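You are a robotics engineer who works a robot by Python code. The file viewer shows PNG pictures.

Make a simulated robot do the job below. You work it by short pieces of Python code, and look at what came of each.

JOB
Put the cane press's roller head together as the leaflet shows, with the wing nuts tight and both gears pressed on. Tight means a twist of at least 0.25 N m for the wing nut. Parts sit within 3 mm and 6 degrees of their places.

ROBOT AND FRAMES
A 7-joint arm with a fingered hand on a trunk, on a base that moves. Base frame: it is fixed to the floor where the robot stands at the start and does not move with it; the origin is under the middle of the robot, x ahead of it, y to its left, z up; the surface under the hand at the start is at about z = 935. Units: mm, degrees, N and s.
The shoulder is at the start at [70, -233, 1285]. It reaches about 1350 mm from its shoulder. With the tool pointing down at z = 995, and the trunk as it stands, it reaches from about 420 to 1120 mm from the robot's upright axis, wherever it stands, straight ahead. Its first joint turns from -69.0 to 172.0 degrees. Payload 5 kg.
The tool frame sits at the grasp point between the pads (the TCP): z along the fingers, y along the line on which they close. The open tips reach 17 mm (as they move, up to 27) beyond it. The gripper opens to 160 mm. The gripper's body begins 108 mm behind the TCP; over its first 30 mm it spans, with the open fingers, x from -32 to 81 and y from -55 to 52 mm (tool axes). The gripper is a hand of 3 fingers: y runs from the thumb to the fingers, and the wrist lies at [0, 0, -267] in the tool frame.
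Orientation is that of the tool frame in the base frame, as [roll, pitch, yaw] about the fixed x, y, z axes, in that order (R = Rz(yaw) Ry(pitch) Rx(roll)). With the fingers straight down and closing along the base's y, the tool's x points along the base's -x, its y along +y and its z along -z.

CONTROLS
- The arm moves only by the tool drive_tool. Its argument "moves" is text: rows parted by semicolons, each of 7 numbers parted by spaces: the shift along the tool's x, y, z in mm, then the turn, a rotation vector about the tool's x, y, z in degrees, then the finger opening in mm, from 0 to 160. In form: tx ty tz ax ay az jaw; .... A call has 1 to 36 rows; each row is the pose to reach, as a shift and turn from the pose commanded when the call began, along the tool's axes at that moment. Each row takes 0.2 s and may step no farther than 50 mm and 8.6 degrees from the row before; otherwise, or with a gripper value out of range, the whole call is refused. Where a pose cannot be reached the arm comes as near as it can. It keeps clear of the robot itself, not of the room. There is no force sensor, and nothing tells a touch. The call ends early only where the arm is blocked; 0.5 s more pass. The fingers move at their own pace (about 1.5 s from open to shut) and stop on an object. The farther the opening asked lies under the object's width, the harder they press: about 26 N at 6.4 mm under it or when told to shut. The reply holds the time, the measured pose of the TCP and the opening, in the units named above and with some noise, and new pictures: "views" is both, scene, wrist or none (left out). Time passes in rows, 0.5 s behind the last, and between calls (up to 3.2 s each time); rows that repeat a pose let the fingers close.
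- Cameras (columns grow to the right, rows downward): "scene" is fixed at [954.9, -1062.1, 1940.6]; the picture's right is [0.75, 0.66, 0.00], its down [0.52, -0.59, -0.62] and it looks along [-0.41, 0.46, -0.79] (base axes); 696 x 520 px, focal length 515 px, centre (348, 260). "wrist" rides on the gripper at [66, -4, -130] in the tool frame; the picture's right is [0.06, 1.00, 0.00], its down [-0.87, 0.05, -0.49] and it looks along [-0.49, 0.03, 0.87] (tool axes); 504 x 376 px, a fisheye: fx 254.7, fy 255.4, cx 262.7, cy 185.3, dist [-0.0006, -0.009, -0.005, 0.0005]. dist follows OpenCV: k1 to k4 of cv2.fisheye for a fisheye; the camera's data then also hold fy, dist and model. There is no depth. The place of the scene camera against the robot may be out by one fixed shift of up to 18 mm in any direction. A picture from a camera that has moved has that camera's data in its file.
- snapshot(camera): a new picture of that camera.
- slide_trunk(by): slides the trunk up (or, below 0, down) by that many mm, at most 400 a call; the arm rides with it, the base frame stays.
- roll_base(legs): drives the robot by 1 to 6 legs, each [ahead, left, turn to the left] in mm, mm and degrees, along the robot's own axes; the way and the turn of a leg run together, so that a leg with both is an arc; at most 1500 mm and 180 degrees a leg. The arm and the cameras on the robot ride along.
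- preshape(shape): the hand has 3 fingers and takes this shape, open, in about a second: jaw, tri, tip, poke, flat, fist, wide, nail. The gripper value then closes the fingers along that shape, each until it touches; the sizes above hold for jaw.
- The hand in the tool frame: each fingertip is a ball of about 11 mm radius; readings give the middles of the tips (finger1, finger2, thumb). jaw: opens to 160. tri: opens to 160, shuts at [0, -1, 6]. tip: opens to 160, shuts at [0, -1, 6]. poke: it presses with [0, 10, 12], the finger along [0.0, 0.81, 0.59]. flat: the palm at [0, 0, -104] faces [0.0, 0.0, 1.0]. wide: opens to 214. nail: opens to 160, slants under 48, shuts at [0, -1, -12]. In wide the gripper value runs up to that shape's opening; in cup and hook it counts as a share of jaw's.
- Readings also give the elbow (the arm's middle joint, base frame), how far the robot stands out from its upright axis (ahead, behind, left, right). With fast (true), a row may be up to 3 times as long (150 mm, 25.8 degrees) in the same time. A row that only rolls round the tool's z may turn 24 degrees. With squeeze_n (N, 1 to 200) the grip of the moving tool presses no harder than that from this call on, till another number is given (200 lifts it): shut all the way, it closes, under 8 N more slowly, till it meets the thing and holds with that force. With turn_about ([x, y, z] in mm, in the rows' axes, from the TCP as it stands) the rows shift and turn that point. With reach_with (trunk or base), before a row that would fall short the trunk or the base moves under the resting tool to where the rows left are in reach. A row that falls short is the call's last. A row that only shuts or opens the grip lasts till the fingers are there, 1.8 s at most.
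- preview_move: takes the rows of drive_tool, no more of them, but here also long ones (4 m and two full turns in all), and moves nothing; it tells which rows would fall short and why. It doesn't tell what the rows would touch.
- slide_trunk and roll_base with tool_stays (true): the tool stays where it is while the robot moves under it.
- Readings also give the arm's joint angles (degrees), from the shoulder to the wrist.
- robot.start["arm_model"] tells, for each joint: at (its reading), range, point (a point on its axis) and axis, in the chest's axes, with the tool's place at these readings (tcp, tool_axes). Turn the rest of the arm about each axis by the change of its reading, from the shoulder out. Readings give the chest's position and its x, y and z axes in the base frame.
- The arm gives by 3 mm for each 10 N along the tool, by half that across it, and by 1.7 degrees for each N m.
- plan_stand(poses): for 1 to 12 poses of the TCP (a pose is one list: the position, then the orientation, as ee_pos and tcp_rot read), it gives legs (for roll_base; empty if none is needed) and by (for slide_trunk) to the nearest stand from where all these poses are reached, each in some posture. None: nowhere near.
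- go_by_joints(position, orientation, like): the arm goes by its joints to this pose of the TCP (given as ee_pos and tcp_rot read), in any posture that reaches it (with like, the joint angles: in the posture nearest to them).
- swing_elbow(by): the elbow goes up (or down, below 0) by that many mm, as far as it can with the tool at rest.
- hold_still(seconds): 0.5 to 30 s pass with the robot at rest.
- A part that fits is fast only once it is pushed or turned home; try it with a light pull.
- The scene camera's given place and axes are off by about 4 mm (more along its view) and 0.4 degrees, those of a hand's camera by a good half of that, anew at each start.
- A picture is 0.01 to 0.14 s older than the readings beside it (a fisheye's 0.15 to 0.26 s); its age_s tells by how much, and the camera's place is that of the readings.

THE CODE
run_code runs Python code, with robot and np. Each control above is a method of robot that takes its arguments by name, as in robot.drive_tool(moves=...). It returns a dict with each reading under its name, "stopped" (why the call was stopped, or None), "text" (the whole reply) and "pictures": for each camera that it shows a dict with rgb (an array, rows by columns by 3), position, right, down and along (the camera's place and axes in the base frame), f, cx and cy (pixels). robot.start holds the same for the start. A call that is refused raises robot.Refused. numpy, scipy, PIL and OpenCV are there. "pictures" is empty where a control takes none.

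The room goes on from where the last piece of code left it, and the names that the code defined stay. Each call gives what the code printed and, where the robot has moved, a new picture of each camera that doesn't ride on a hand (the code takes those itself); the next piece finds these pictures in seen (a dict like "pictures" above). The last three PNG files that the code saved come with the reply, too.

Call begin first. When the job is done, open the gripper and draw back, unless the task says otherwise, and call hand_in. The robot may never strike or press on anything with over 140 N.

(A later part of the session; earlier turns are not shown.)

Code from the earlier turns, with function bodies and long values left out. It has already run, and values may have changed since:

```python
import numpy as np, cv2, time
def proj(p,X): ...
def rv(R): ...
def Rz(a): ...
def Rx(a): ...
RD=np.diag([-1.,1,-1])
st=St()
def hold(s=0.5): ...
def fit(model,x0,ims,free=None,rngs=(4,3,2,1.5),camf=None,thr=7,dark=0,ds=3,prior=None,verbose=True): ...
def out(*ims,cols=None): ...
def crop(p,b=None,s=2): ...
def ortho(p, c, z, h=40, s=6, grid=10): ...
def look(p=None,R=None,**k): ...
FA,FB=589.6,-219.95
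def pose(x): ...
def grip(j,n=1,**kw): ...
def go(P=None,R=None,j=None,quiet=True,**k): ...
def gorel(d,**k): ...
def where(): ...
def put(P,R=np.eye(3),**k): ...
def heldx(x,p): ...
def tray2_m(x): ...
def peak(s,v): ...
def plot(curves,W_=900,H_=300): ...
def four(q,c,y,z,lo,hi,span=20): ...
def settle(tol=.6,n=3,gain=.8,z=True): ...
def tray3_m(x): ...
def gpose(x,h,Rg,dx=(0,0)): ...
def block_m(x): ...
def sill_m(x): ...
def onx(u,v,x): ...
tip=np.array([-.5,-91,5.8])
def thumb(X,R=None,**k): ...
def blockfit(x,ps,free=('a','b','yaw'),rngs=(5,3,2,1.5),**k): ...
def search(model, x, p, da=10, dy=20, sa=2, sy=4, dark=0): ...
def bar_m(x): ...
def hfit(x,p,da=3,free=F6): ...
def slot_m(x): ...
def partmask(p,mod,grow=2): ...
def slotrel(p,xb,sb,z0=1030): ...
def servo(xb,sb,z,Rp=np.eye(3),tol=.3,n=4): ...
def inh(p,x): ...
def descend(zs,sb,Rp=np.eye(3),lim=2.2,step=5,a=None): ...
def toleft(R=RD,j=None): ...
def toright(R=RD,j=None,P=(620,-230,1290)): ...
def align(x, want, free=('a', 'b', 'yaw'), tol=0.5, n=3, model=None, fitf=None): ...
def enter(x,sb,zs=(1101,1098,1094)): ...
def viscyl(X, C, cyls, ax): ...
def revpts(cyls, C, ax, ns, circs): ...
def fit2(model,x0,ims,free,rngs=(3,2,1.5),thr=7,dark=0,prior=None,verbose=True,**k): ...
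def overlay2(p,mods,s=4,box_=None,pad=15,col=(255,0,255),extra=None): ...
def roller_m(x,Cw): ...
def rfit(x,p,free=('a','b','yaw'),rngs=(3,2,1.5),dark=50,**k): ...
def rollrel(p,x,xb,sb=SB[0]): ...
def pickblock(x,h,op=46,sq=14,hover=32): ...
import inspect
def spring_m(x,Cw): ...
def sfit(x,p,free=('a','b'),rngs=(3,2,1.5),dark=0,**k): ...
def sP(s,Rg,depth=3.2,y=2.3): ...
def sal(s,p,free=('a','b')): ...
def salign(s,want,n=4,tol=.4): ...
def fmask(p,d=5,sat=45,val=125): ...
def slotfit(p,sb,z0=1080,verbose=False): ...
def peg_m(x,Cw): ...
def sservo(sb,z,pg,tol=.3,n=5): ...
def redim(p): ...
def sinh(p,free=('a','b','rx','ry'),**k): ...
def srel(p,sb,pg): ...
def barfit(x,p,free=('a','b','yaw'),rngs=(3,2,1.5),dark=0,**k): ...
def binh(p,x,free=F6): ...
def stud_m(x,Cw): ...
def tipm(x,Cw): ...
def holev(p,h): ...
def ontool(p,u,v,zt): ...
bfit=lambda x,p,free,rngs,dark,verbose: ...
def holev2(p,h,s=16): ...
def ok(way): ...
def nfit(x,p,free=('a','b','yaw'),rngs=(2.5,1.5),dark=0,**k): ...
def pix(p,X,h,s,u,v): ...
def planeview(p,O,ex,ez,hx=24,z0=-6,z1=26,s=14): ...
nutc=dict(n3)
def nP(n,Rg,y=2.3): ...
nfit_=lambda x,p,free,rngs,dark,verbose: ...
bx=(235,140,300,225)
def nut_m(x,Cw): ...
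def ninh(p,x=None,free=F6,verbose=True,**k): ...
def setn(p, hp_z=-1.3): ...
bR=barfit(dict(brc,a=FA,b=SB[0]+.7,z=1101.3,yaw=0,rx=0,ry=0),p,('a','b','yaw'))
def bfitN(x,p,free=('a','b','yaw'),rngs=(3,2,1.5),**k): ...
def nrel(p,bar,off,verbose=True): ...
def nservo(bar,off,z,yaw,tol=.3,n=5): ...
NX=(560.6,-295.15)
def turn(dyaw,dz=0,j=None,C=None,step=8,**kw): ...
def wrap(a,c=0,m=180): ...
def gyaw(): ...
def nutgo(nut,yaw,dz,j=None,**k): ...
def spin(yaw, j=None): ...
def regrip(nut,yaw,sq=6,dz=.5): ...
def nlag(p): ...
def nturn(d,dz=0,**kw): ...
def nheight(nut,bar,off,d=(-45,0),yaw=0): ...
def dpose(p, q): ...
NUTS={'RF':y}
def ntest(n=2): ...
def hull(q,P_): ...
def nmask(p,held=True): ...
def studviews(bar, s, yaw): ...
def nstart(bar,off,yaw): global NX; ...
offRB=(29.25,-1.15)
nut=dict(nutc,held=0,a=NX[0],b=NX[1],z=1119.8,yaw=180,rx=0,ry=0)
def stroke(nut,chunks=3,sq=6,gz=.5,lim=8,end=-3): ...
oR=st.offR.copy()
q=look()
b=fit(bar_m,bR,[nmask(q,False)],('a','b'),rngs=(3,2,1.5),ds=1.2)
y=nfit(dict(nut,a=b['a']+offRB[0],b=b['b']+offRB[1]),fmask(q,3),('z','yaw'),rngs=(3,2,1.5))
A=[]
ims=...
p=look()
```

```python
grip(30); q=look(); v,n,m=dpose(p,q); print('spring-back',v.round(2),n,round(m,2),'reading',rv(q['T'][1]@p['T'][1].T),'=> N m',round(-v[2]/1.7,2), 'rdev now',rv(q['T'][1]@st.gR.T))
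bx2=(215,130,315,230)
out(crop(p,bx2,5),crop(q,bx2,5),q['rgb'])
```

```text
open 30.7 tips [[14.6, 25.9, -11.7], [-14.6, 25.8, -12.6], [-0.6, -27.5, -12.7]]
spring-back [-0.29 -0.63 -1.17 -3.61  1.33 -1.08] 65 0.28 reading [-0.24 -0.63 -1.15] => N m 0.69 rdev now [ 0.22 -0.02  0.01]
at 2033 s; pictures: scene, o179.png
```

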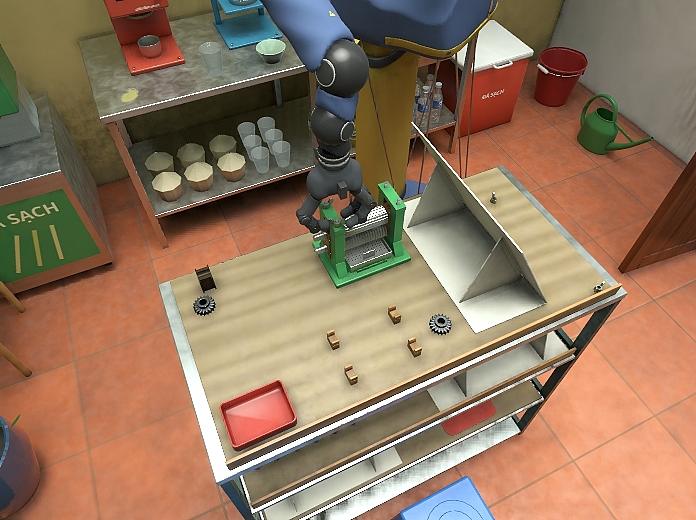

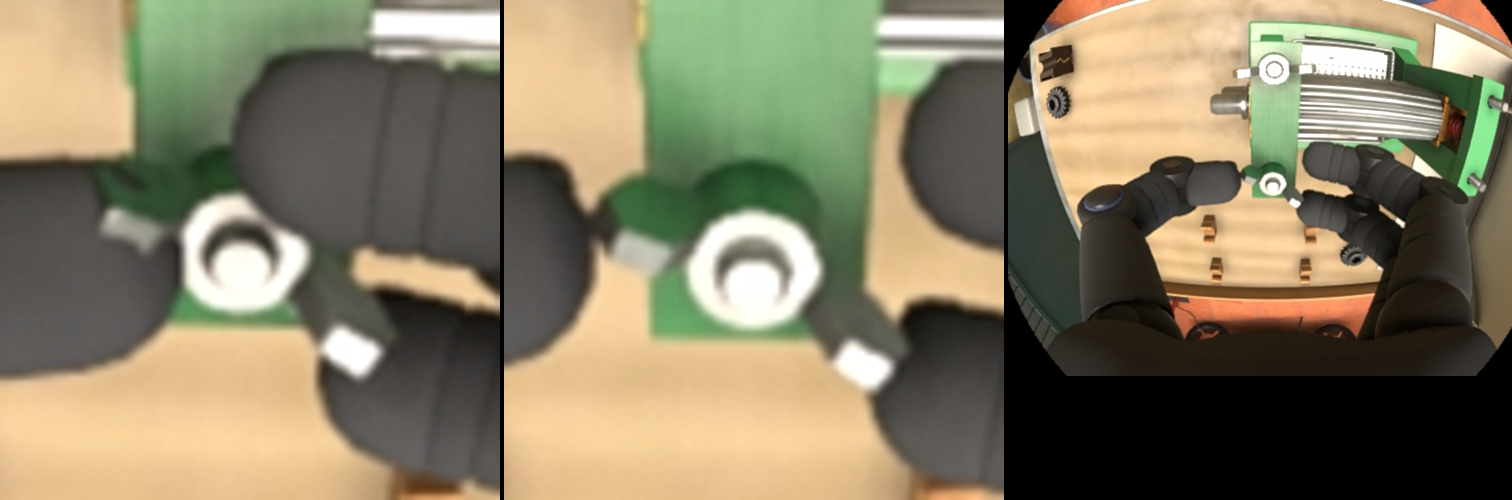

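```python
grip(36); gorel((0,0,30),step=10); p=look()
def nsearch(x,p,yaws,da=0,sa=1):
    g=cv2.GaussianBlur(p['rgb'].astype(np.float32),(0,0),.9);gx=cv2.Sobel(g,-1,1,0);gy=cv2.Sobel(g,-1,0,1);best=(-1,)
    for yw in yaws:
        X,T,vf=nut_m(dict(x,yaw=yw),p['position']);v=vf();X,T=X[v],T[v]; d=proj(p,X+T*.5)-proj(p,X);d/=np.linalg.norm(d,axis=1)[:,None]+1e-9
        for a in np.arange(-da,da+.01,sa):
            for b in np.arange(-da,da+.01,sa):
                uv=proj(p,X+[a,b,0]).astype(np.float32); G=[cv2.remap(k,uv[None,:,0],uv[None,:,1],cv2.INTER_LINEAR)[0] for k in (gx,gy)]
                s=np.sqrt(np.linalg.norm(G[0]*-d[:,1:2]+G[1]*d[:,0:1],axis=1)).mean()
                if s>best[0]: best=(s,a,b,yw)
    return dict(x,a=x['a']+best[1],b=x['b']+best[2],yaw=best[3])
y=nfit(nsearch(dict(nut,z=1114),p,range(0,180,4),2),fmask(p,3),('a','b','yaw')); NUTS['RB']=y; o1=overlay2(p,[(nut_m,y),(nut_m,NUTS['RF'])],6)
n1=dict(nutc,held=0,a=579.6,b=179.5,z=943.6,yaw=0,rx=0,ry=0)
print(ok([(np.array([620,-295,1290.]),RD,36),(np.array([650,-200,1290.]),RD,36),(np.array([700,200,1290.]),RD,36),(np.array([640,200,1100.]),RD,36),(np.array([600,190,1020.]),RD,36)]))
out(o1)
```

```text
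open 34.4 tips [[15.1, 27.9, -11.3], [-15.1, 27.9, -11.4], [0.1, -30.1, -12.8]]
{'a': 619.26, 'b': -295.12, 'yaw': 60.19} n 106 med 0.18
True
at 2035 s; pictures: scene, o180.png
```

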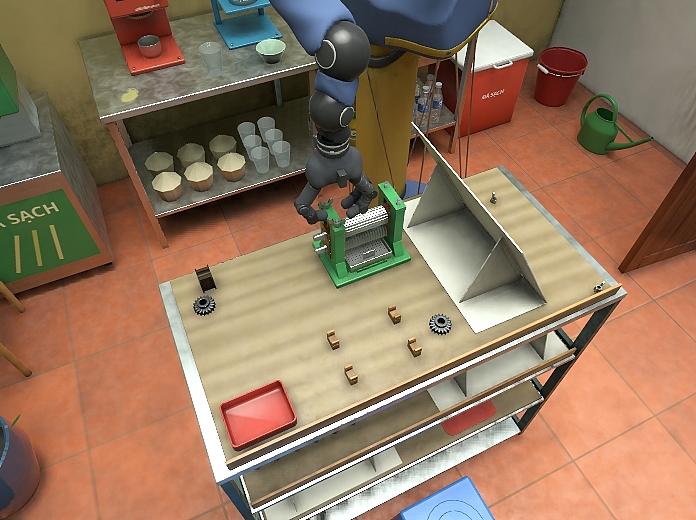

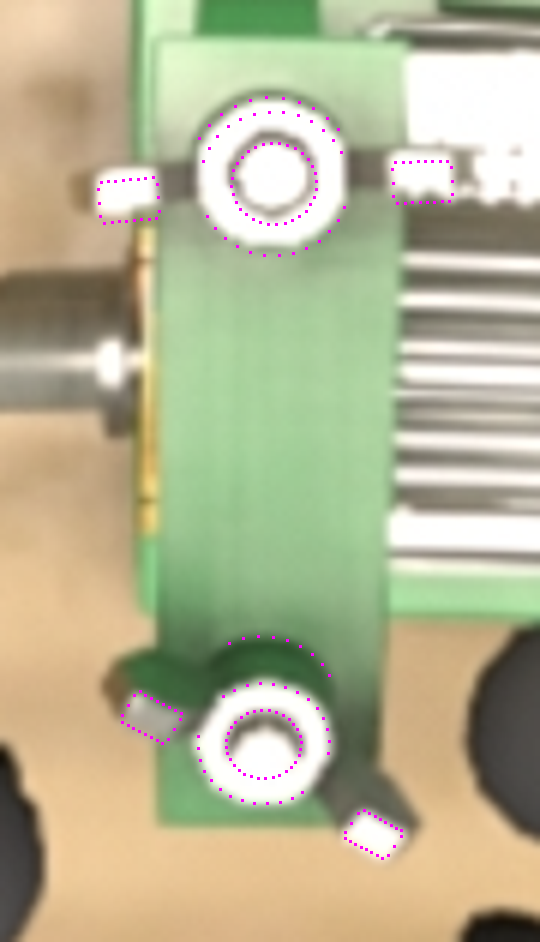

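```python
toleft(RD,36); go((640,200,1100)); go((600,190,1020)); p=settle(1,2); print(st.r['joint angles'])
n1=nfit(nsearch(n1,p,range(0,180,6),3,1),fmask(p,3),('a','b','yaw'))
for yw in (n1['yaw']-180,n1['yaw'],n1['yaw']+180):
    Rt=Rz(yw)@Rx(2.3)@RD
    if -150<yw<200: print(round(yw),ok([(np.array([600,190,1020.]),Rz(yw/2)@RD,17),(nP(n1,Rt)+[0,0,60],Rt,17),(nP(n1,Rt),Rt,17)]))
out(p['rgb'],overlay2(p,[(nut_m,n1)],8))
```

```text
settled 1 at [ 599.53  191.24 1019.92] dev [-0.47  1.24 -0.08] rdev [-0.08  0.09  0.18] off [-5.1  -2.17  1.04] open 34.5
[-33.7, 120.1, 7.3, 133.5, -51.8, -1.0, 85.7]
{'a': 579.8, 'b': 181.39, 'yaw': 152.74} n 131 med 0.27
-27 True
153 True
at 2045 s; pictures: scene, o181.png
```

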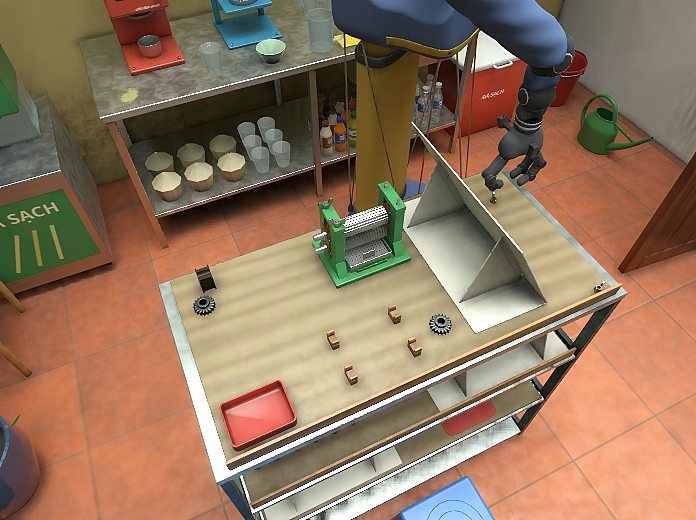

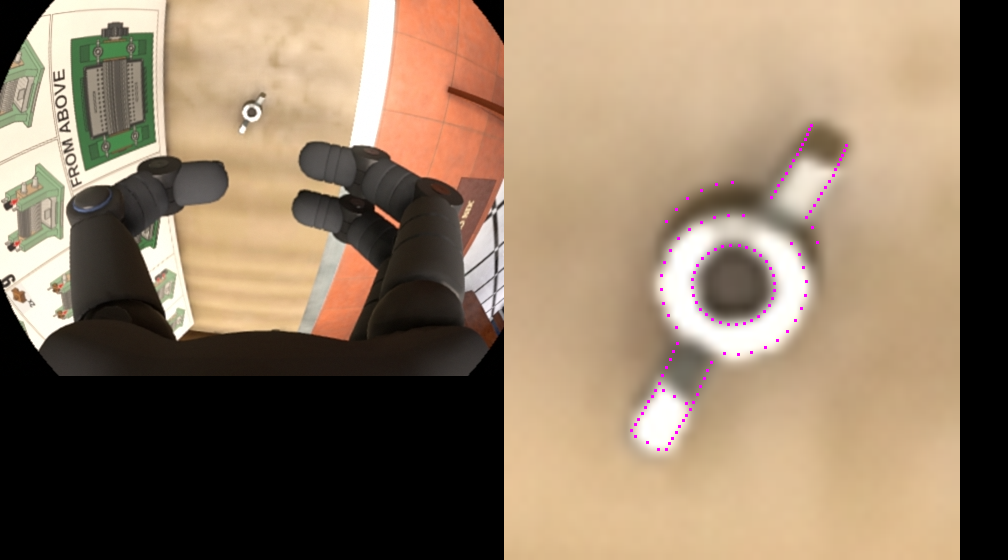

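```python
def npick(n,yw,op=17):
    Rt=Rz(yw)@Rx(2.3)@RD; y=dict(n,yaw=yw); P=nP(y,Rt)
    go(P+[0,0,60],Rt,op); go(P+[0,0,30],step=15); p=settle(.8,2); y=nfit(y,fmask(p,3),('a','b')); P=nP(y,Rt)
    go(P+[0,0,20],Rt,step=10); p,y=align(y,(0,1.4),free=('a','b'),fitf=nfit_)
    for dz in (10,4,1,-.5,-2):
        go(P+[0,0,dz],step=5); p=where()
        if dz>=4: y=nfit(y,fmask(p,3),('a','b'),verbose=False); tt,tR=p['T']; v=tR.T@(pose(y)[1]-tt); st.off[:2]-=.5*(tR@[v[0],v[1]-2.1+.04*dz,0])[:2]
        if p['T'][0][2]-st.gp[2]>1.8+(dz>3): break
    y=nfit(y,fmask(p,3),('a','b','yaw')); tt,tR=p['T']; print(tR.T@(pose(y)[1]-tt))
    gorel((0,0,min(1.2,max(0,tt[2]-st.gp[2]-1.2)))); return p,y
pa,y=npick(n1,n1['yaw']-180)
p,h,ims=ntest(); out(pa['rgb'],*ims,overlay2(p,[(nut_m,h)],4))
```

```text
settled 1 at [578.83 178.38 971.99] dev [ 0.09 -0.97  0.09] rdev [ 0.06 -0.07 -0.2 ] off [-3.97 -1.4  -0.05] open 17.9
{'a': 579.53, 'b': 180.15} n 127 med 0.23
part in tool [ 0.7   3.37 17.75] dz -0.71
part in tool [ 0.92  1.34 17.32] dz -1.06
part in tool [-0.93  1.06 18.36] dz -0.01
at [577.1  179.6  951.75] dev [-1.38  1.5  -0.16] rdev [ 0.08  0.01 -0.15] open 17.9 q [-41, 115, 7, 134, -48, -11, 110]
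at [578.4  178.98 945.45] dev [-0.07  0.88 -0.46] rdev [ 0.09  0.01 -0.18] open 17.9 q [-42, 115, 8, 133, -48, -11, 109]
at [578.44 178.16 943.24] dev [-0.03  0.06  0.33] rdev [ 0.08  0.03 -0.2 ] open 17.9 q [-43, 115, 8, 133, -48, -11, 109]
at [578.64 178.06 942.26] dev [ 0.16 -0.04  0.85] rdev [-0.11 -0.04 -0.19] open 18.3 q [-43, 115, 8, 133, -48, -11, 109]
at [578.65 178.11 942.09] dev [0.17 0.01 2.18] rdev [-0.29 -0.03 -0.15] open 18.8 q [-43, 115, 8, 133, -48, -11, 109]
{'a': 579.22, 'b': 180.33, 'yaw': -27.45} n 126 med 0.15
[ 0.51  2.29 -1.43]
open 8.4 tips [[15.8, 11.9, -12.2], [-14.6, 13.2, -12.1], [-0.1, -16.2, -14.8]]
at [579.81 178.79 942.38] dev [1.34 0.69 1.5 ] rdev [-0.05 -0.01 -0.14] open 7.5 q [-43, 115, 8, 133, -48, -11, 109]
hp z -1.416308369181479
   in tool [ 0.32  1.15 -1.43] rot [ 1.71  0.02 -0.8 ] open 7.5 | pose {'a': 580.04, 'b': 179.91, 'z': 943.86, 'yaw': -26.59, 'rx': 0.55, 'ry': -0.03}
held at [ 0.32  1.15 -1.43] [178.29  -0.03 179.2 ]
   in tool [ 0.52  1.62 -1.41] rot [-2.39  0.05 -0.83] open 6.5 | pose {'a': 578.0, 'b': 181.36, 'z': 947.52, 'yaw': -26.54, 'rx': 4.74, 'ry': 0.05}
   in tool [ 0.92  1.29 -1.42] rot [ 1.16  0.02 -0.72] open 5.4 | pose {'a': 577.41, 'b': 181.21, 'z': 947.52, 'yaw': -26.64, 'rx': 1.2, 'ry': 0.05}
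   in tool [ 1.    1.11 -1.43] rot [ 0.76  0.03 -0.87] open 4.6 | pose {'a': 577.25, 'b': 181.1, 'z': 947.52, 'yaw': -26.49, 'rx': 1.59, 'ry': 0.05}
held at [ 1.    1.11 -1.43] [179.24  -0.03 179.13]
at 2071 s; pictures: scene, o182.png
```

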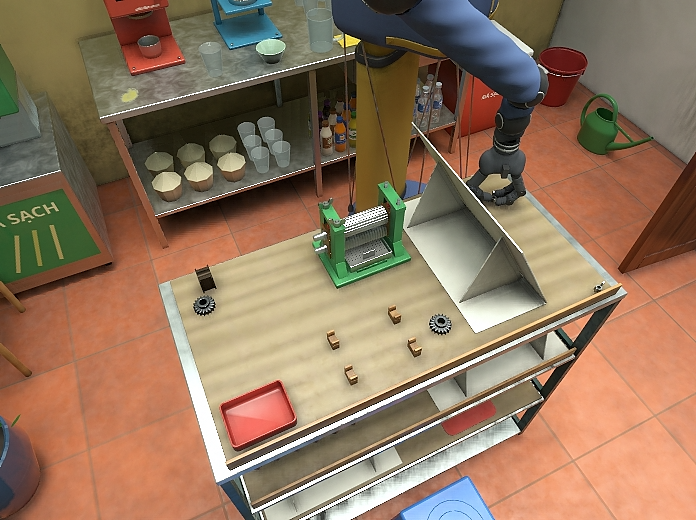

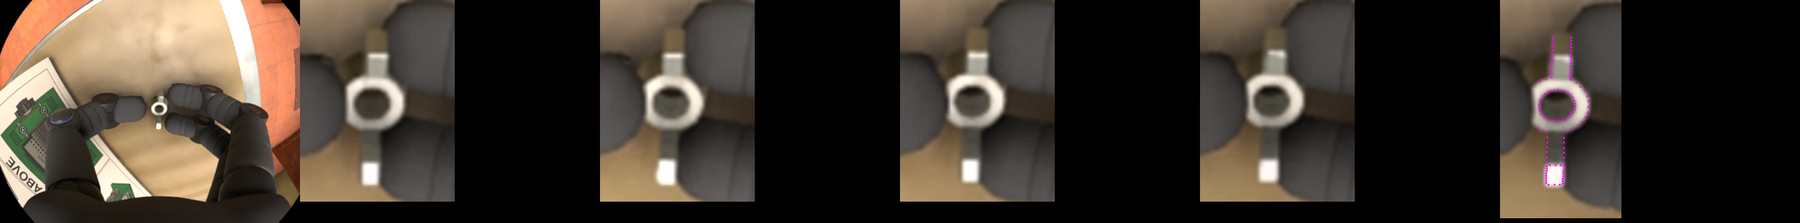

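```python
hold(5); p=look(); h=ninh(p,free=('a','b','yaw','rx')); tt,tR=p['T']; v=tR.T@(pose(h)[1]-tt)
assert abs(v[0]-st.hp[0])<.35 and st.open>3.6
gorel((0,5,40),step=10); put((640,200,1120),Rz(0),step=30); put((700,170,1275),step=30); put((650,-190,1275),step=30); put((FA,-185,1230),step=30); put((FA-10,-165,1170),step=25)
p=settle(1,3); h=ninh(p,free=('a','b','yaw','rx')); print(st.r['joint angles'])
bL=dict(bR,a=590,b=-145.6,z=1102.3,yaw=0)
res,ims=studviews(bL,-1,0); out(*ims)
```

```text
in tool [ 1.    1.1  -1.43] rot [ 0.85  0.03 -0.83] open 4.6 | pose {'a': 577.3, 'b': 181.1, 'z': 947.52, 'yaw': -26.53, 'rx': 1.51, 'ry': 0.05}
settled 1 at [ 579.73 -166.6  1168.65] dev [-0.86 -0.49  0.09] rdev [-0.09  0.04  0.04] off [-2.82 -3.34 -0.4 ] open 5.1
   in tool [ 0.74  1.1  -1.43] rot [ 0.08  0.04 -1.12] open 5.1 | pose {'a': 579.0, 'b': -165.51, 'z': 1170.09, 'yaw': 0.29, 'rx': 0.59, 'ry': 0.04}
[36.5, 129.2, -57.6, 123.5, -61.1, 18.2, 40.9]
stud-bar, bar [ -30.12   -0.36  590.94 -146.82 1100.38   -0.82]
stud-bar, bar [ -29.72    0.78  589.95 -145.67 1102.78   -0.25]
stud-bar, bar [ -29.77   -0.68  589.97 -146.37 1103.26   -0.45]
at 2092 s; pictures: scene, o183.png
```

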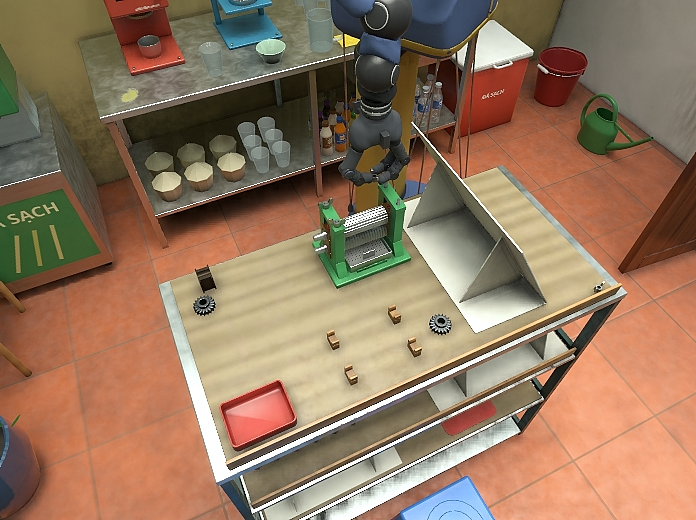

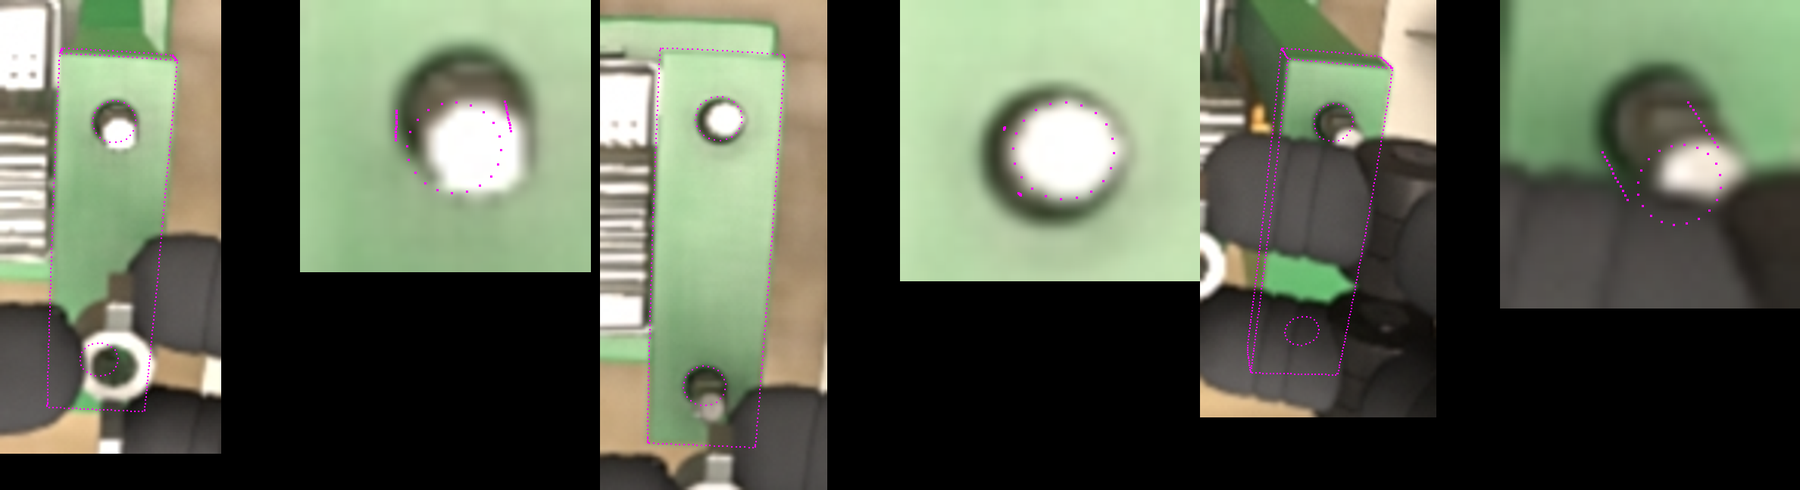

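```python
bL.update(a=590.2,b=-146,z=1102.7,yaw=-.3); offLF=(-29.75,.8)
put((FA-30,-185,1175),Rz(0),step=20); put((FA-30,-185,1175),Rz(90)); put((FA-30,-185,1175),Rz(180)); print(st.r['joint angles'])
p,ims=nstart(bL,offLF,180); out(*ims)
```

```text
[21.4, 138.4, -59.6, 125.3, -43.2, 20.9, -137.4]
settled 0 at [ 559.95 -144.38 1143.86] dev [ 0.48 -0.29  0.31] rdev [ 0.14  0.34 -0.11] off [-2.82 -3.34 -0.4 ] open 4.9
   in tool [ 0.68  1.17 -1.43] rot [ 0.33  0.04 -1.78] open 4.9 | pose {'a': 560.61, 'b': -145.55, 'z': 1145.3, 'yaw': 180.8, 'rx': 0.28, 'ry': -0.34}
held at [ 0.68  1.17 -1.43] [179.67  -0.04 178.22]
rel [   1.     -0.71 1131.08] nut -180.1 -0.1 -0.1 bar 589.35 -145.56 dev [ 0.01 -0.28 -0.92] [0.14 0.08 0.24] open 4.6
rel [   0.13    0.81 1131.03] nut -181.9 -0.5 -0.1 bar 590.32 -146.21 dev [-0.03  0.57 -0.97] [0.14 0.08 0.23] open 4.6
rel [   0.26    0.82 1130.98] nut -181.9 -0.5 -0.1 bar 590.16 -146.18 dev [-0.05  0.62 -1.02] [0.14 0.08 0.23] open 4.6
rel [  -0.27   -1.23 1132.29] nut -180.3 0.2 -0.1 bar 589.99 -145.75 dev [-0.64 -0.99  0.3 ] [0.15 0.11 0.25] open 4.9
rel [  -0.07   -1.3  1132.34] nut -180.4 0.5 -0.1 bar 589.72 -145.74 dev [-0.7  -0.96  0.35] [0.15 0.11 0.25] open 4.9
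rel [   0.17    0.71 1129.92] nut -180.4 0.4 -0.1 bar 590.49 -146.38 dev [0.34 0.39 0.42] [0.16 0.06 0.29] open 4.9
rel [   0.09    0.6  1127.53] nut -180.6 0.9 -0.1 bar 590.28 -146.56 dev [-0.04  0.2   0.04] [0.15 0.09 0.26] open 5.0
rel [   0.39    0.42 1125.48] nut -180.5 0.6 -0.1 bar 590.36 -146.22 dev [ 0.41  0.28 -0.01] [0.16 0.09 0.28] open 5.0
rel [  -0.05    0.36 1123.06] nut -180.5 1.4 -0.1 bar 590.08 -146.46 dev [-0.43  0.17 -0.43] [0.16 0.14 0.34] open 5.0
rel [   0.66   -1.13 1121.93] nut -180.5 -0.1 -0.1 bar 590.21 -145.86 dev [-0.17 -0.64  0.43] [0.14 0.09 0.26] open 4.9
rel [   0.52   -1.11 1121.68] nut -180.6 -0.1 -0.1 bar 590.16 -145.94 dev [-0.19 -0.71  1.69] [0.14 0.09 0.26] open 5.0
rel [  -0.18    0.12 1119.59] nut -179.8 -0.0 -0.1 bar 590.0 -146.57 dev [-0.9  -0.26  1.09] [0.18 0.1  0.35] open 5.3
at 2113 s; pictures: scene, o184.png
```

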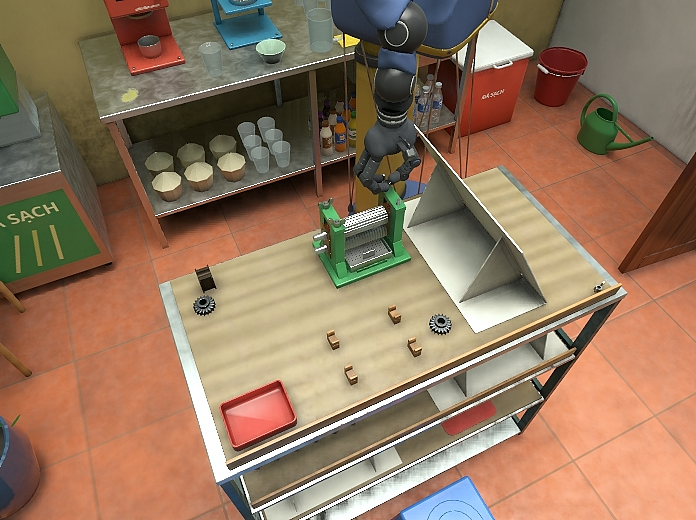

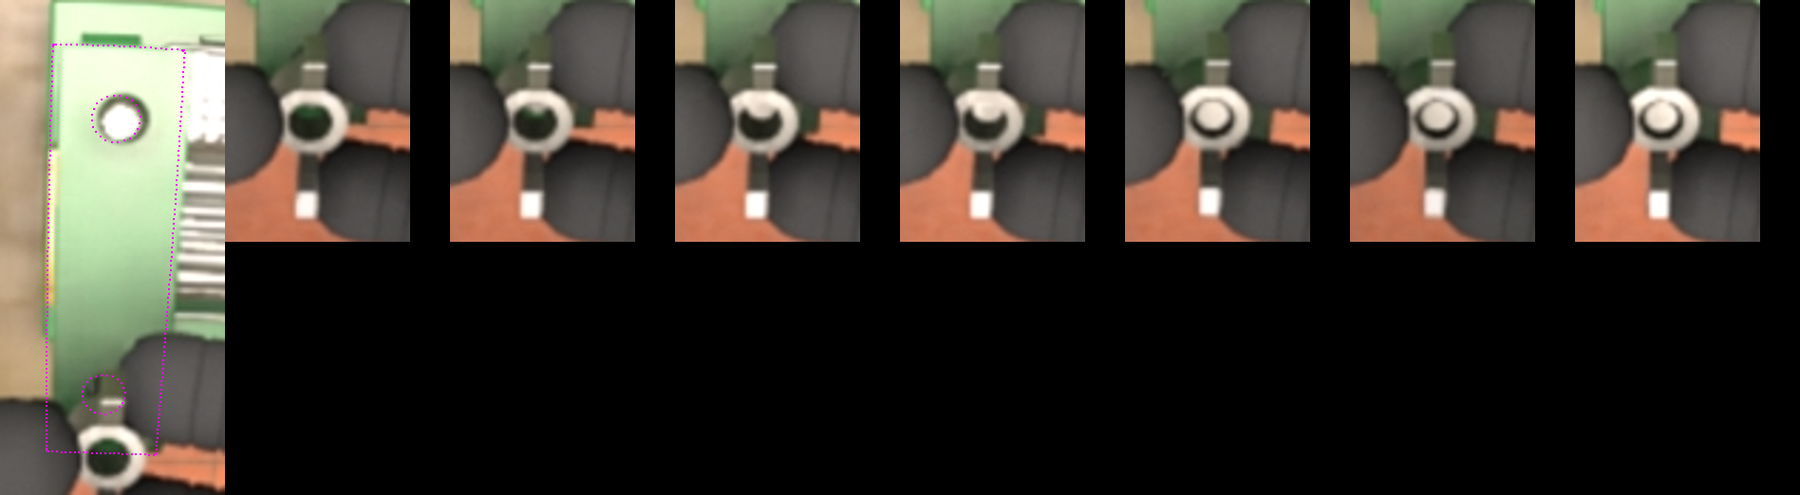

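```python
def nlag(p):
    tt,tR=p['T']; ty=wrap(np.degrees(np.arctan2(-tR[1,0],-tR[0,0])),st.yaw,360); t=tt+tR@[.5,1.3,0]
    x=dict(nutc,a=t[0],b=t[1],z=st.nz,rx=0,ry=0,yaw=ty)
    y=nfit(nsearch(x,p,ty+np.arange(-6,46,3),1.5,.75),p,('a','b','yaw'),rngs=(2,1.5),verbose=False); st.lag=y['yaw']-ty; st.tw=rv(tR@st.gR.T)[2]
    print(' yaw',round(st.yaw),'lag',round(st.lag,1),'twist',round(st.tw,2),'dev',(tt-st.gp).round(1),'open',st.open,'q7',round(st.r['joint angles'][6])); return y
def stroke(nut,chunks=3,sq=6,gz=.5,lim=8,end=-3):
    yaw=wrap(st.yaw+st.lag,st.y0)
    grip(15); st.nz=nut['z']; regrip(nut,yaw,sq,gz); st.lag=0; ims=[]; tot=(st.y0-180+end)-st.yaw; dz=tot/360*1.25
    for k in range(chunks):
        p,y=nturn(tot/chunks,dz/chunks); nut['z']+=dz/chunks; st.nz=nut['z']; ims.append(crop(p,bx,3))
        if st.lag>lim or st.tw>.45: print('SEATED?'); return False,ims
    return True,ims
st.yaw=wrap(gyaw(),180,360); st.lag=0; st.nz=1120; nut=dict(nutc,held=0,a=NX[0]-.3,b=NX[1]-.2,z=1119.3,yaw=180,rx=0,ry=0); A=[]
for k in range(3):
    p,y=nturn(-60,-.15)
    if st.lag>9: break
A.append(crop(p,bx,3))
if st.lag<9:
  for s in range(5):
    good,ims=stroke(nut,gz=.5 if s<3 else 1.2); A.append(ims[-1])
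    if not good: break
print(nut['z']); out(*A)
```

```text
yaw 118 lag 3.9 twist 0.05 dev [-0.5 -0.1  0.8] open 5.8 q7 -73
 yaw 58 lag 4.2 twist -0.01 dev [-0.1 -0.   0.3] open 5.4 q7 -14
 yaw -2 lag 4.0 twist 0.22 dev [-1.7  0.9  0.8] open 5.7 q7 45
open 13.8 tips [[14.9, 18.2, -10.8], [-15.3, 18.1, -11.5], [0.2, -19.8, -12.8]]
over nut [ 0.3   1.87 19.05] dyaw 0.0
open 4.0 tips [[14.9, 12.6, -11.6], [-15.1, 10.8, -11.0], [0.1, -15.9, -13.1]]
 yaw 120 lag 4.2 twist -0.1 dev [-0.7 -2.1 -0.4] open 3.6 q7 -75
 yaw 59 lag 4.3 twist -0.05 dev [-1.9 -1.8  0.3] open 3.6 q7 -14
 yaw -3 lag 3.8 twist -0.29 dev [-2.  -0.1  1.1] open 3.7 q7 47
open 14.9 tips [[15.6, 18.6, -12.5], [-14.8, 17.9, -11.8], [-0.2, -20.8, -13.0]]
over nut [ 0.31  0.78 20.  ] dyaw -0.4
open 5.7 tips [[14.8, 12.9, -11.8], [-14.7, 13.3, -12.1], [-0.3, -15.8, -13.5]]
 yaw 120 lag 4.1 twist -0.03 dev [-0.2 -2.3  1. ] open 4.8 q7 -74
 yaw 58 lag 3.6 twist -0.26 dev [-0.9 -0.2 -0.1] open 5.4 q7 -14
 yaw -3 lag 3.4 twist 0.12 dev [-0.5  0.4  0.6] open 5.4 q7 46
open 14.0 tips [[15.1, 17.7, -11.7], [-15.0, 18.2, -11.8], [0.6, -19.8, -13.4]]
over nut [ 0.14  0.84 19.42] dyaw -0.2
open 6.7 tips [[14.4, 13.3, -12.0], [-14.8, 13.5, -12.1], [-0.6, -15.5, -13.9]]
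 yaw 119 lag 4.7 twist -0.09 dev [-0.8 -0.6  0.7] open 5.6 q7 -74
 yaw 58 lag 4.6 twist 0.13 dev [-1.   1.4  0.3] open 6.0 q7 -14
 yaw -3 lag 4.9 twist -0.06 dev [-0.5  1.1 -0. ] open 5.9 q7 47
open 15.0 tips [[15.2, 18.2, -11.7], [-15.3, 17.7, -12.0], [0.3, -19.9, -12.7]]
over nut [ 0.55  1.9  19.44] dyaw -0.4
open 7.1 tips [[14.3, 13.3, -11.6], [-15.3, 12.6, -11.4], [-0.4, -16.0, -13.4]]
 yaw 120 lag 5.0 twist -0.33 dev [-0.5 -0.1 -0.3] open 5.8 q7 -75
 yaw 59 lag 5.5 twist -0.23 dev [-1.4 -0.2  0.3] open 6.1 q7 -14
 yaw -3 lag 5.3 twist 0.03 dev [-1.  -0.1  0.1] open 6.1 q7 47
open 14.8 tips [[15.3, 17.6, -12.3], [-15.2, 18.3, -12.5], [-0.8, -20.4, -13.6]]
over nut [ 0.28  1.66 19.4 ] dyaw -0.1
open 5.7 tips [[14.7, 13.2, -12.3], [-15.2, 11.6, -12.2], [-0.1, -15.2, -13.4]]
 yaw 121 lag 3.0 twist -0.33 dev [-1.2 -0.2  0.4] open 4.8 q7 -75
 yaw 59 lag 2.4 twist 0.13 dev [-1.1 -0.2  0.5] open 5.0 q7 -15
 yaw -3 lag 2.7 twist 0.3 dev [-0.3  0.7 -0.4] open 5.0 q7 46
1116.096550740632
at 2199 s; pictures: scene, o185.png
```

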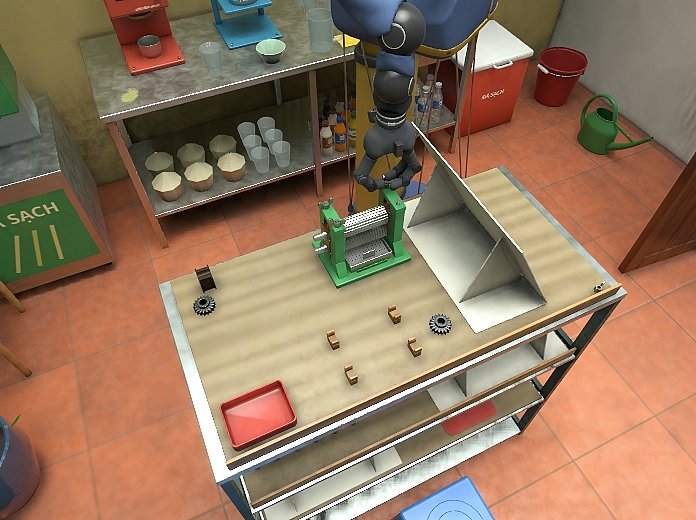

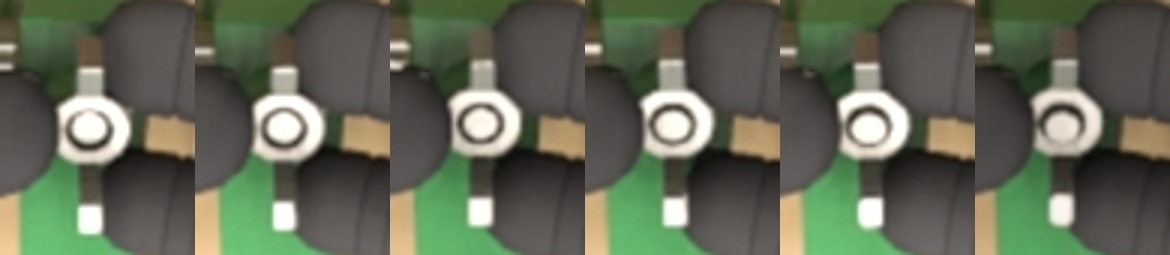

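```python
A=[]
for s in range(3):
    good,ims=stroke(nut,chunks=6,gz=1.5,lim=8); A.append(ims[-1])
    if not good: break
print(nut['z'],good); out(*A,*ims)
```

```text
open 13.6 tips [[15.3, 16.8, -11.5], [-15.0, 17.8, -11.4], [0.6, -19.9, -13.0]]
over nut [ 0.45  1.32 19.67] dyaw -0.3
open 6.1 tips [[14.6, 12.6, -12.3], [-14.6, 12.3, -12.2], [0.0, -14.7, -13.6]]
 yaw 149 lag 3.2 twist 0.14 dev [ 0.2  0.5 -0.7] open 5.3 q7 -104
 yaw 119 lag 3.5 twist -0.12 dev [-0.3  0.1  0.7] open 5.2 q7 -74
 yaw 88 lag 4.0 twist 0.35 dev [-1.5  0.7  0.2] open 5.2 q7 -44
 yaw 58 lag 2.9 twist 0.21 dev [-1.1  0.1 -0.1] open 5.4 q7 -14
 yaw 27 lag 3.0 twist -0.05 dev [-1.   1.2 -0.1] open 5.3 q7 17
 yaw -3 lag 3.4 twist -0.02 dev [0.5 0.5 0.8] open 5.3 q7 46
open 13.9 tips [[15.5, 16.7, -12.3], [-14.9, 18.9, -10.1], [0.2, -20.5, -13.7]]
over nut [ 0.45  1.29 19.69] dyaw -0.2
open 5.4 tips [[15.3, 13.0, -12.9], [-14.2, 13.1, -11.8], [0.0, -14.9, -14.3]]
 yaw 150 lag 3.2 twist -0.05 dev [0.6 0.  0.4] open 5.2 q7 -104
 yaw 119 lag 3.5 twist -0.39 dev [-0.2  0.1  0.1] open 5.3 q7 -74
 yaw 89 lag 3.9 twist -0.07 dev [-0.6 -0.7 -0.2] open 5.3 q7 -44
 yaw 58 lag 3.2 twist -0.18 dev [-0.6 -0.7  0.7] open 5.3 q7 -14
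 yaw 28 lag 3.3 twist 0.21 dev [-1.   0.2  0. ] open 5.3 q7 16
 yaw -3 lag 4.6 twist 0.26 dev [ 0.  -0.  -0.2] open 5.2 q7 46
open 13.8 tips [[14.6, 17.9, -11.6], [-14.7, 18.1, -11.9], [-0.3, -19.4, -13.1]]
over nut [-0.17  1.58 19.8 ] dyaw 0.3
open 5.8 tips [[15.4, 12.9, -10.6], [-15.4, 12.7, -11.9], [0.7, -14.5, -13.7]]
 yaw 151 lag 9.1 twist 0.03 dev [-0.9 -0.8  0.4] open 5.0 q7 -105
SEATED?
1114.7185447380605 False
at 2245 s; pictures: scene, o186.png
```

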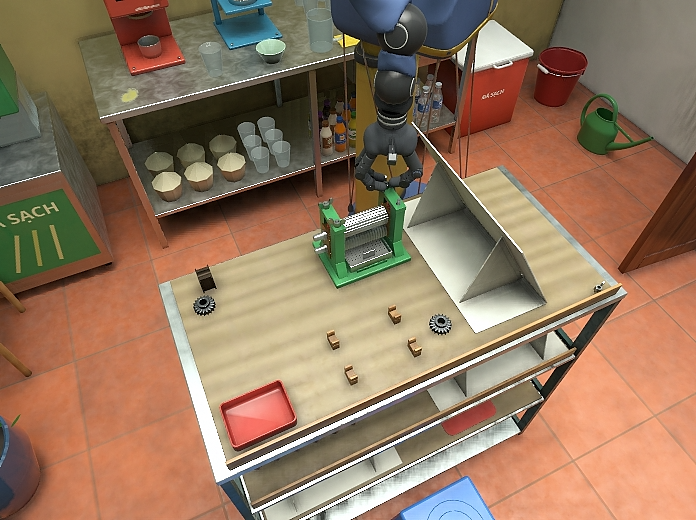

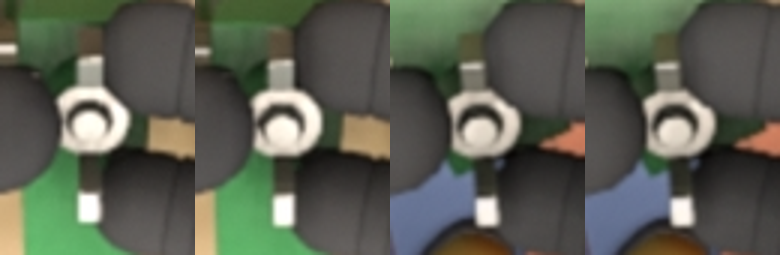

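```python
def tighten(nut,more=88,maxtw=1.05):
    grip(0,squeeze_n=200); p=look(); y=nlag(p); y0=y['yaw']; ims=[crop(p,bx,3)]
    for k in range(12):
        left=more-(y0-y['yaw'])
        if left<3 or st.lag>24 or (st.tw>maxtw and left<25): break
        p,y=nturn(-min(14,left*1.2+1)); ims.append(crop(p,bx,3))
    grip(16); q=look(); v,n,m=dpose(p,q); print('turned',round(y0-y['yaw']),'spring-back',v.round(2),n,round(m,2),'reading',rv(q['T'][1]@p['T'][1].T),'=> N m',round(-v[2]/1.7,2))
    y=nlag(q); nut['yaw']=y['yaw']; return ims[::2]+[crop(q,bx,3)]
ims=tighten(nut,86); out(*ims)
```

```text
open 3.5 tips [[14.2, 10.6, -11.5], [-14.9, 13.8, -11.6], [-0.1, -13.5, -13.9]]
 yaw 151 lag 8.2 twist 0.02 dev [-0.2  0.9  0.1] open 3.4 q7 -105
 yaw 137 lag 9.2 twist 0.27 dev [-0.4 -0.   0.7] open 3.1 q7 -92
 yaw 123 lag 9.7 twist 0.17 dev [ 0.3  0.1 -0.4] open 3.1 q7 -78
 yaw 109 lag 10.4 twist 0.35 dev [-0.   0.2 -0.3] open 2.6 q7 -64
 yaw 95 lag 11.7 twist 0.45 dev [-0.6 -0.2 -0.3] open 2.5 q7 -50
 yaw 81 lag 13.1 twist 0.67 dev [-0.9 -0.2  0.3] open 2.5 q7 -37
 yaw 67 lag 14.5 twist 1.01 dev [-0.8 -0.3  0.6] open 2.8 q7 -23
 yaw 55 lag 16.5 twist 0.88 dev [-1.2 -0.1  1.1] open 2.8 q7 -11
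open 15.8 tips [[15.3, 17.5, -12.0], [-15.3, 20.3, -10.9], [-0.2, -19.6, -13.2]]
turned 87 spring-back [ 0.18  0.37 -0.82 -0.12 -0.11 -0.4 ] 99 0.1 reading [ 0.12  0.41 -0.97] => N m 0.49
 yaw 55 lag 18.1 twist -0.1 dev [-1.2 -0.3  0.5] open 15.7 q7 -10
at 2258 s; pictures: scene, o187.png
```

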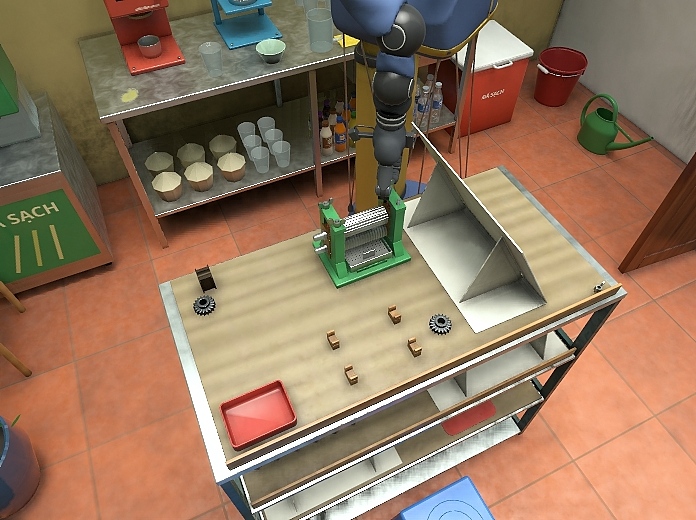

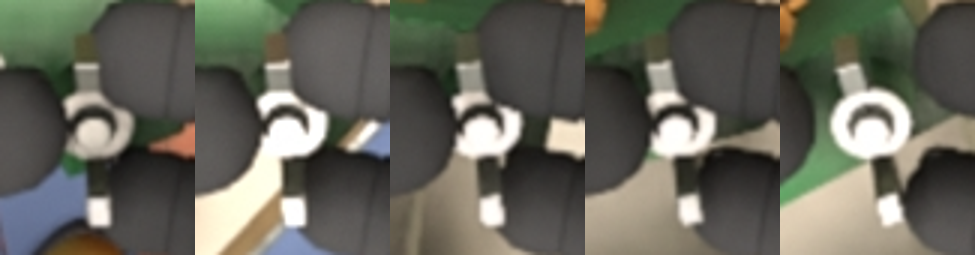

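```python
turn(8); st.yaw+=8; gorel((0,0,30),step=10); p=look()
y=nfit(nsearch(dict(nut,z=1114),p,range(60,90,3),2),fmask(p,3),('a','b','yaw')); NUTS['LF']=y; o1=overlay2(p,[(nut_m,y)],6)
go((FA-20,-185,1200)); go((FA,-185,1290),RD,36)
print(ok([(np.array([700,200,1290.]),RD,36),(np.array([880,230,1100.]),RD,36),(np.array([900,230,1020.]),RD,36)]))
```

```text
{'a': 559.12, 'b': -145.11, 'yaw': 72.16} n 123 med 0.22
True
at 2263 s; pictures: scene
```

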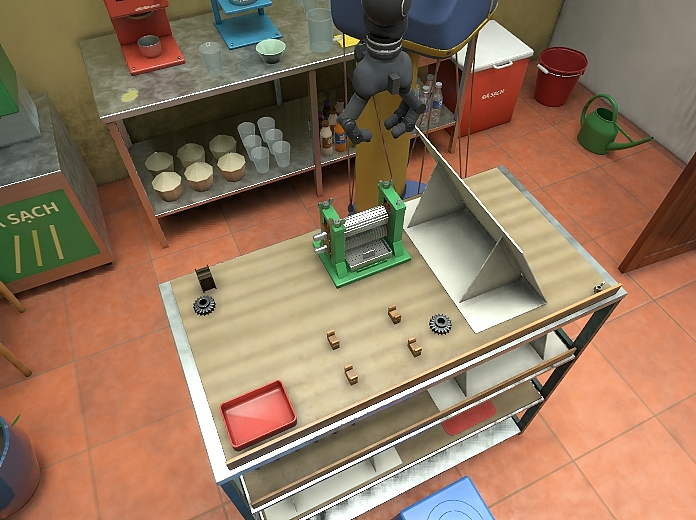

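```python
go((700,200,1290)); go((880,230,1100)); go((905,230,1020)); pa=settle(1,2); print(st.r['joint angles'])
n2=nfit(nsearch(dict(nutc,held=0,a=925.6,b=232,z=943.8,rx=0,ry=0,yaw=90),pa,range(60,130,5),4,1),fmask(pa,3),('a','b','yaw'))
go((985,230,1030)); pb=look()
out(o1,pa['rgb'],overlay2(pa,[(nut_m,n2)],7),ortho(pa,(925,235),972,50,5),ortho(pb,(925,235),972,50,5),ortho(pa,(925,235),944,50,5),cols=3)
```

```text
settled 1 at [ 905.65  229.55 1022.49] dev [ 0.65 -0.45  2.49] rdev [-0.24  0.21 -0.11] off [-4.43 -0.17  0.21] open 35.7
[-52.6, 134.5, 15.7, 92.0, -43.8, 23.5, 71.1]
{'a': 925.9, 'b': 231.81, 'yaw': 104.93} n 116 med 0.25
at 2274 s; pictures: scene, o188.png
```

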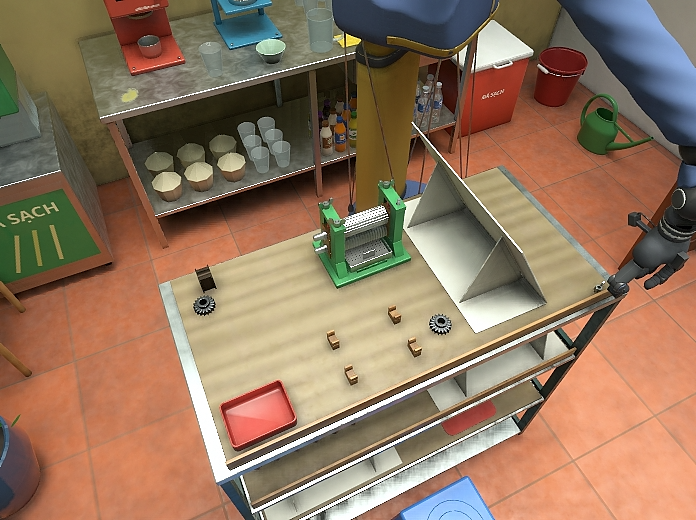

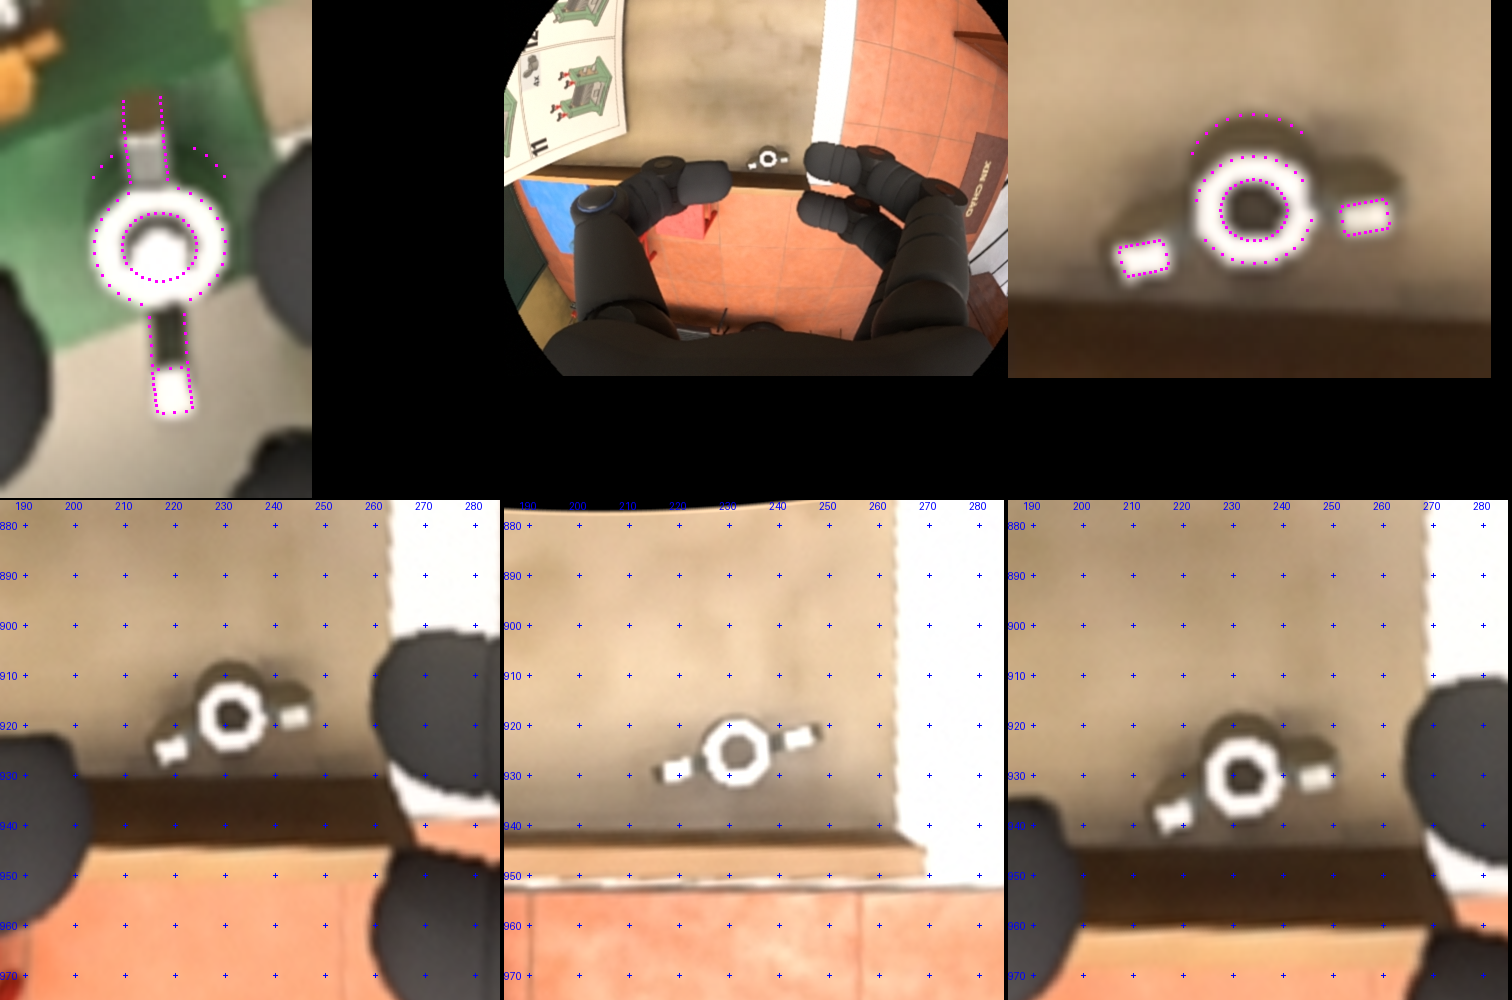

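```python
go((880,240,1060),RD); Rt=Rz(90)@Rx(8)@RD
print(ok([(np.array([845,250,1060.]),Rt,160),(np.array([845,250,975.]),Rt,160),(np.array([815,200,975.]),Rt,160)]),tip)
go((845,250,1050),Rt,160); grip(160); p=settle(1,2); print(st.r['fingertips'],st.r['joint angles'])
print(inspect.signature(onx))
out(p['rgb'],crop(p,(30,120,190,260),5))
```

```text
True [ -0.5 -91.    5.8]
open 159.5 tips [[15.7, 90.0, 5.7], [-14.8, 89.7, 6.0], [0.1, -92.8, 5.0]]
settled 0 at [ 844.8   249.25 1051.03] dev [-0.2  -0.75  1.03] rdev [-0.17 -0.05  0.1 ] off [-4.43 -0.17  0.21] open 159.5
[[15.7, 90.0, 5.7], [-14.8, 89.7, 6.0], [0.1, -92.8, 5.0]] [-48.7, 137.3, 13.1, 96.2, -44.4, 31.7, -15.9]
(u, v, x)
at 2279 s; pictures: scene, o189.png
```

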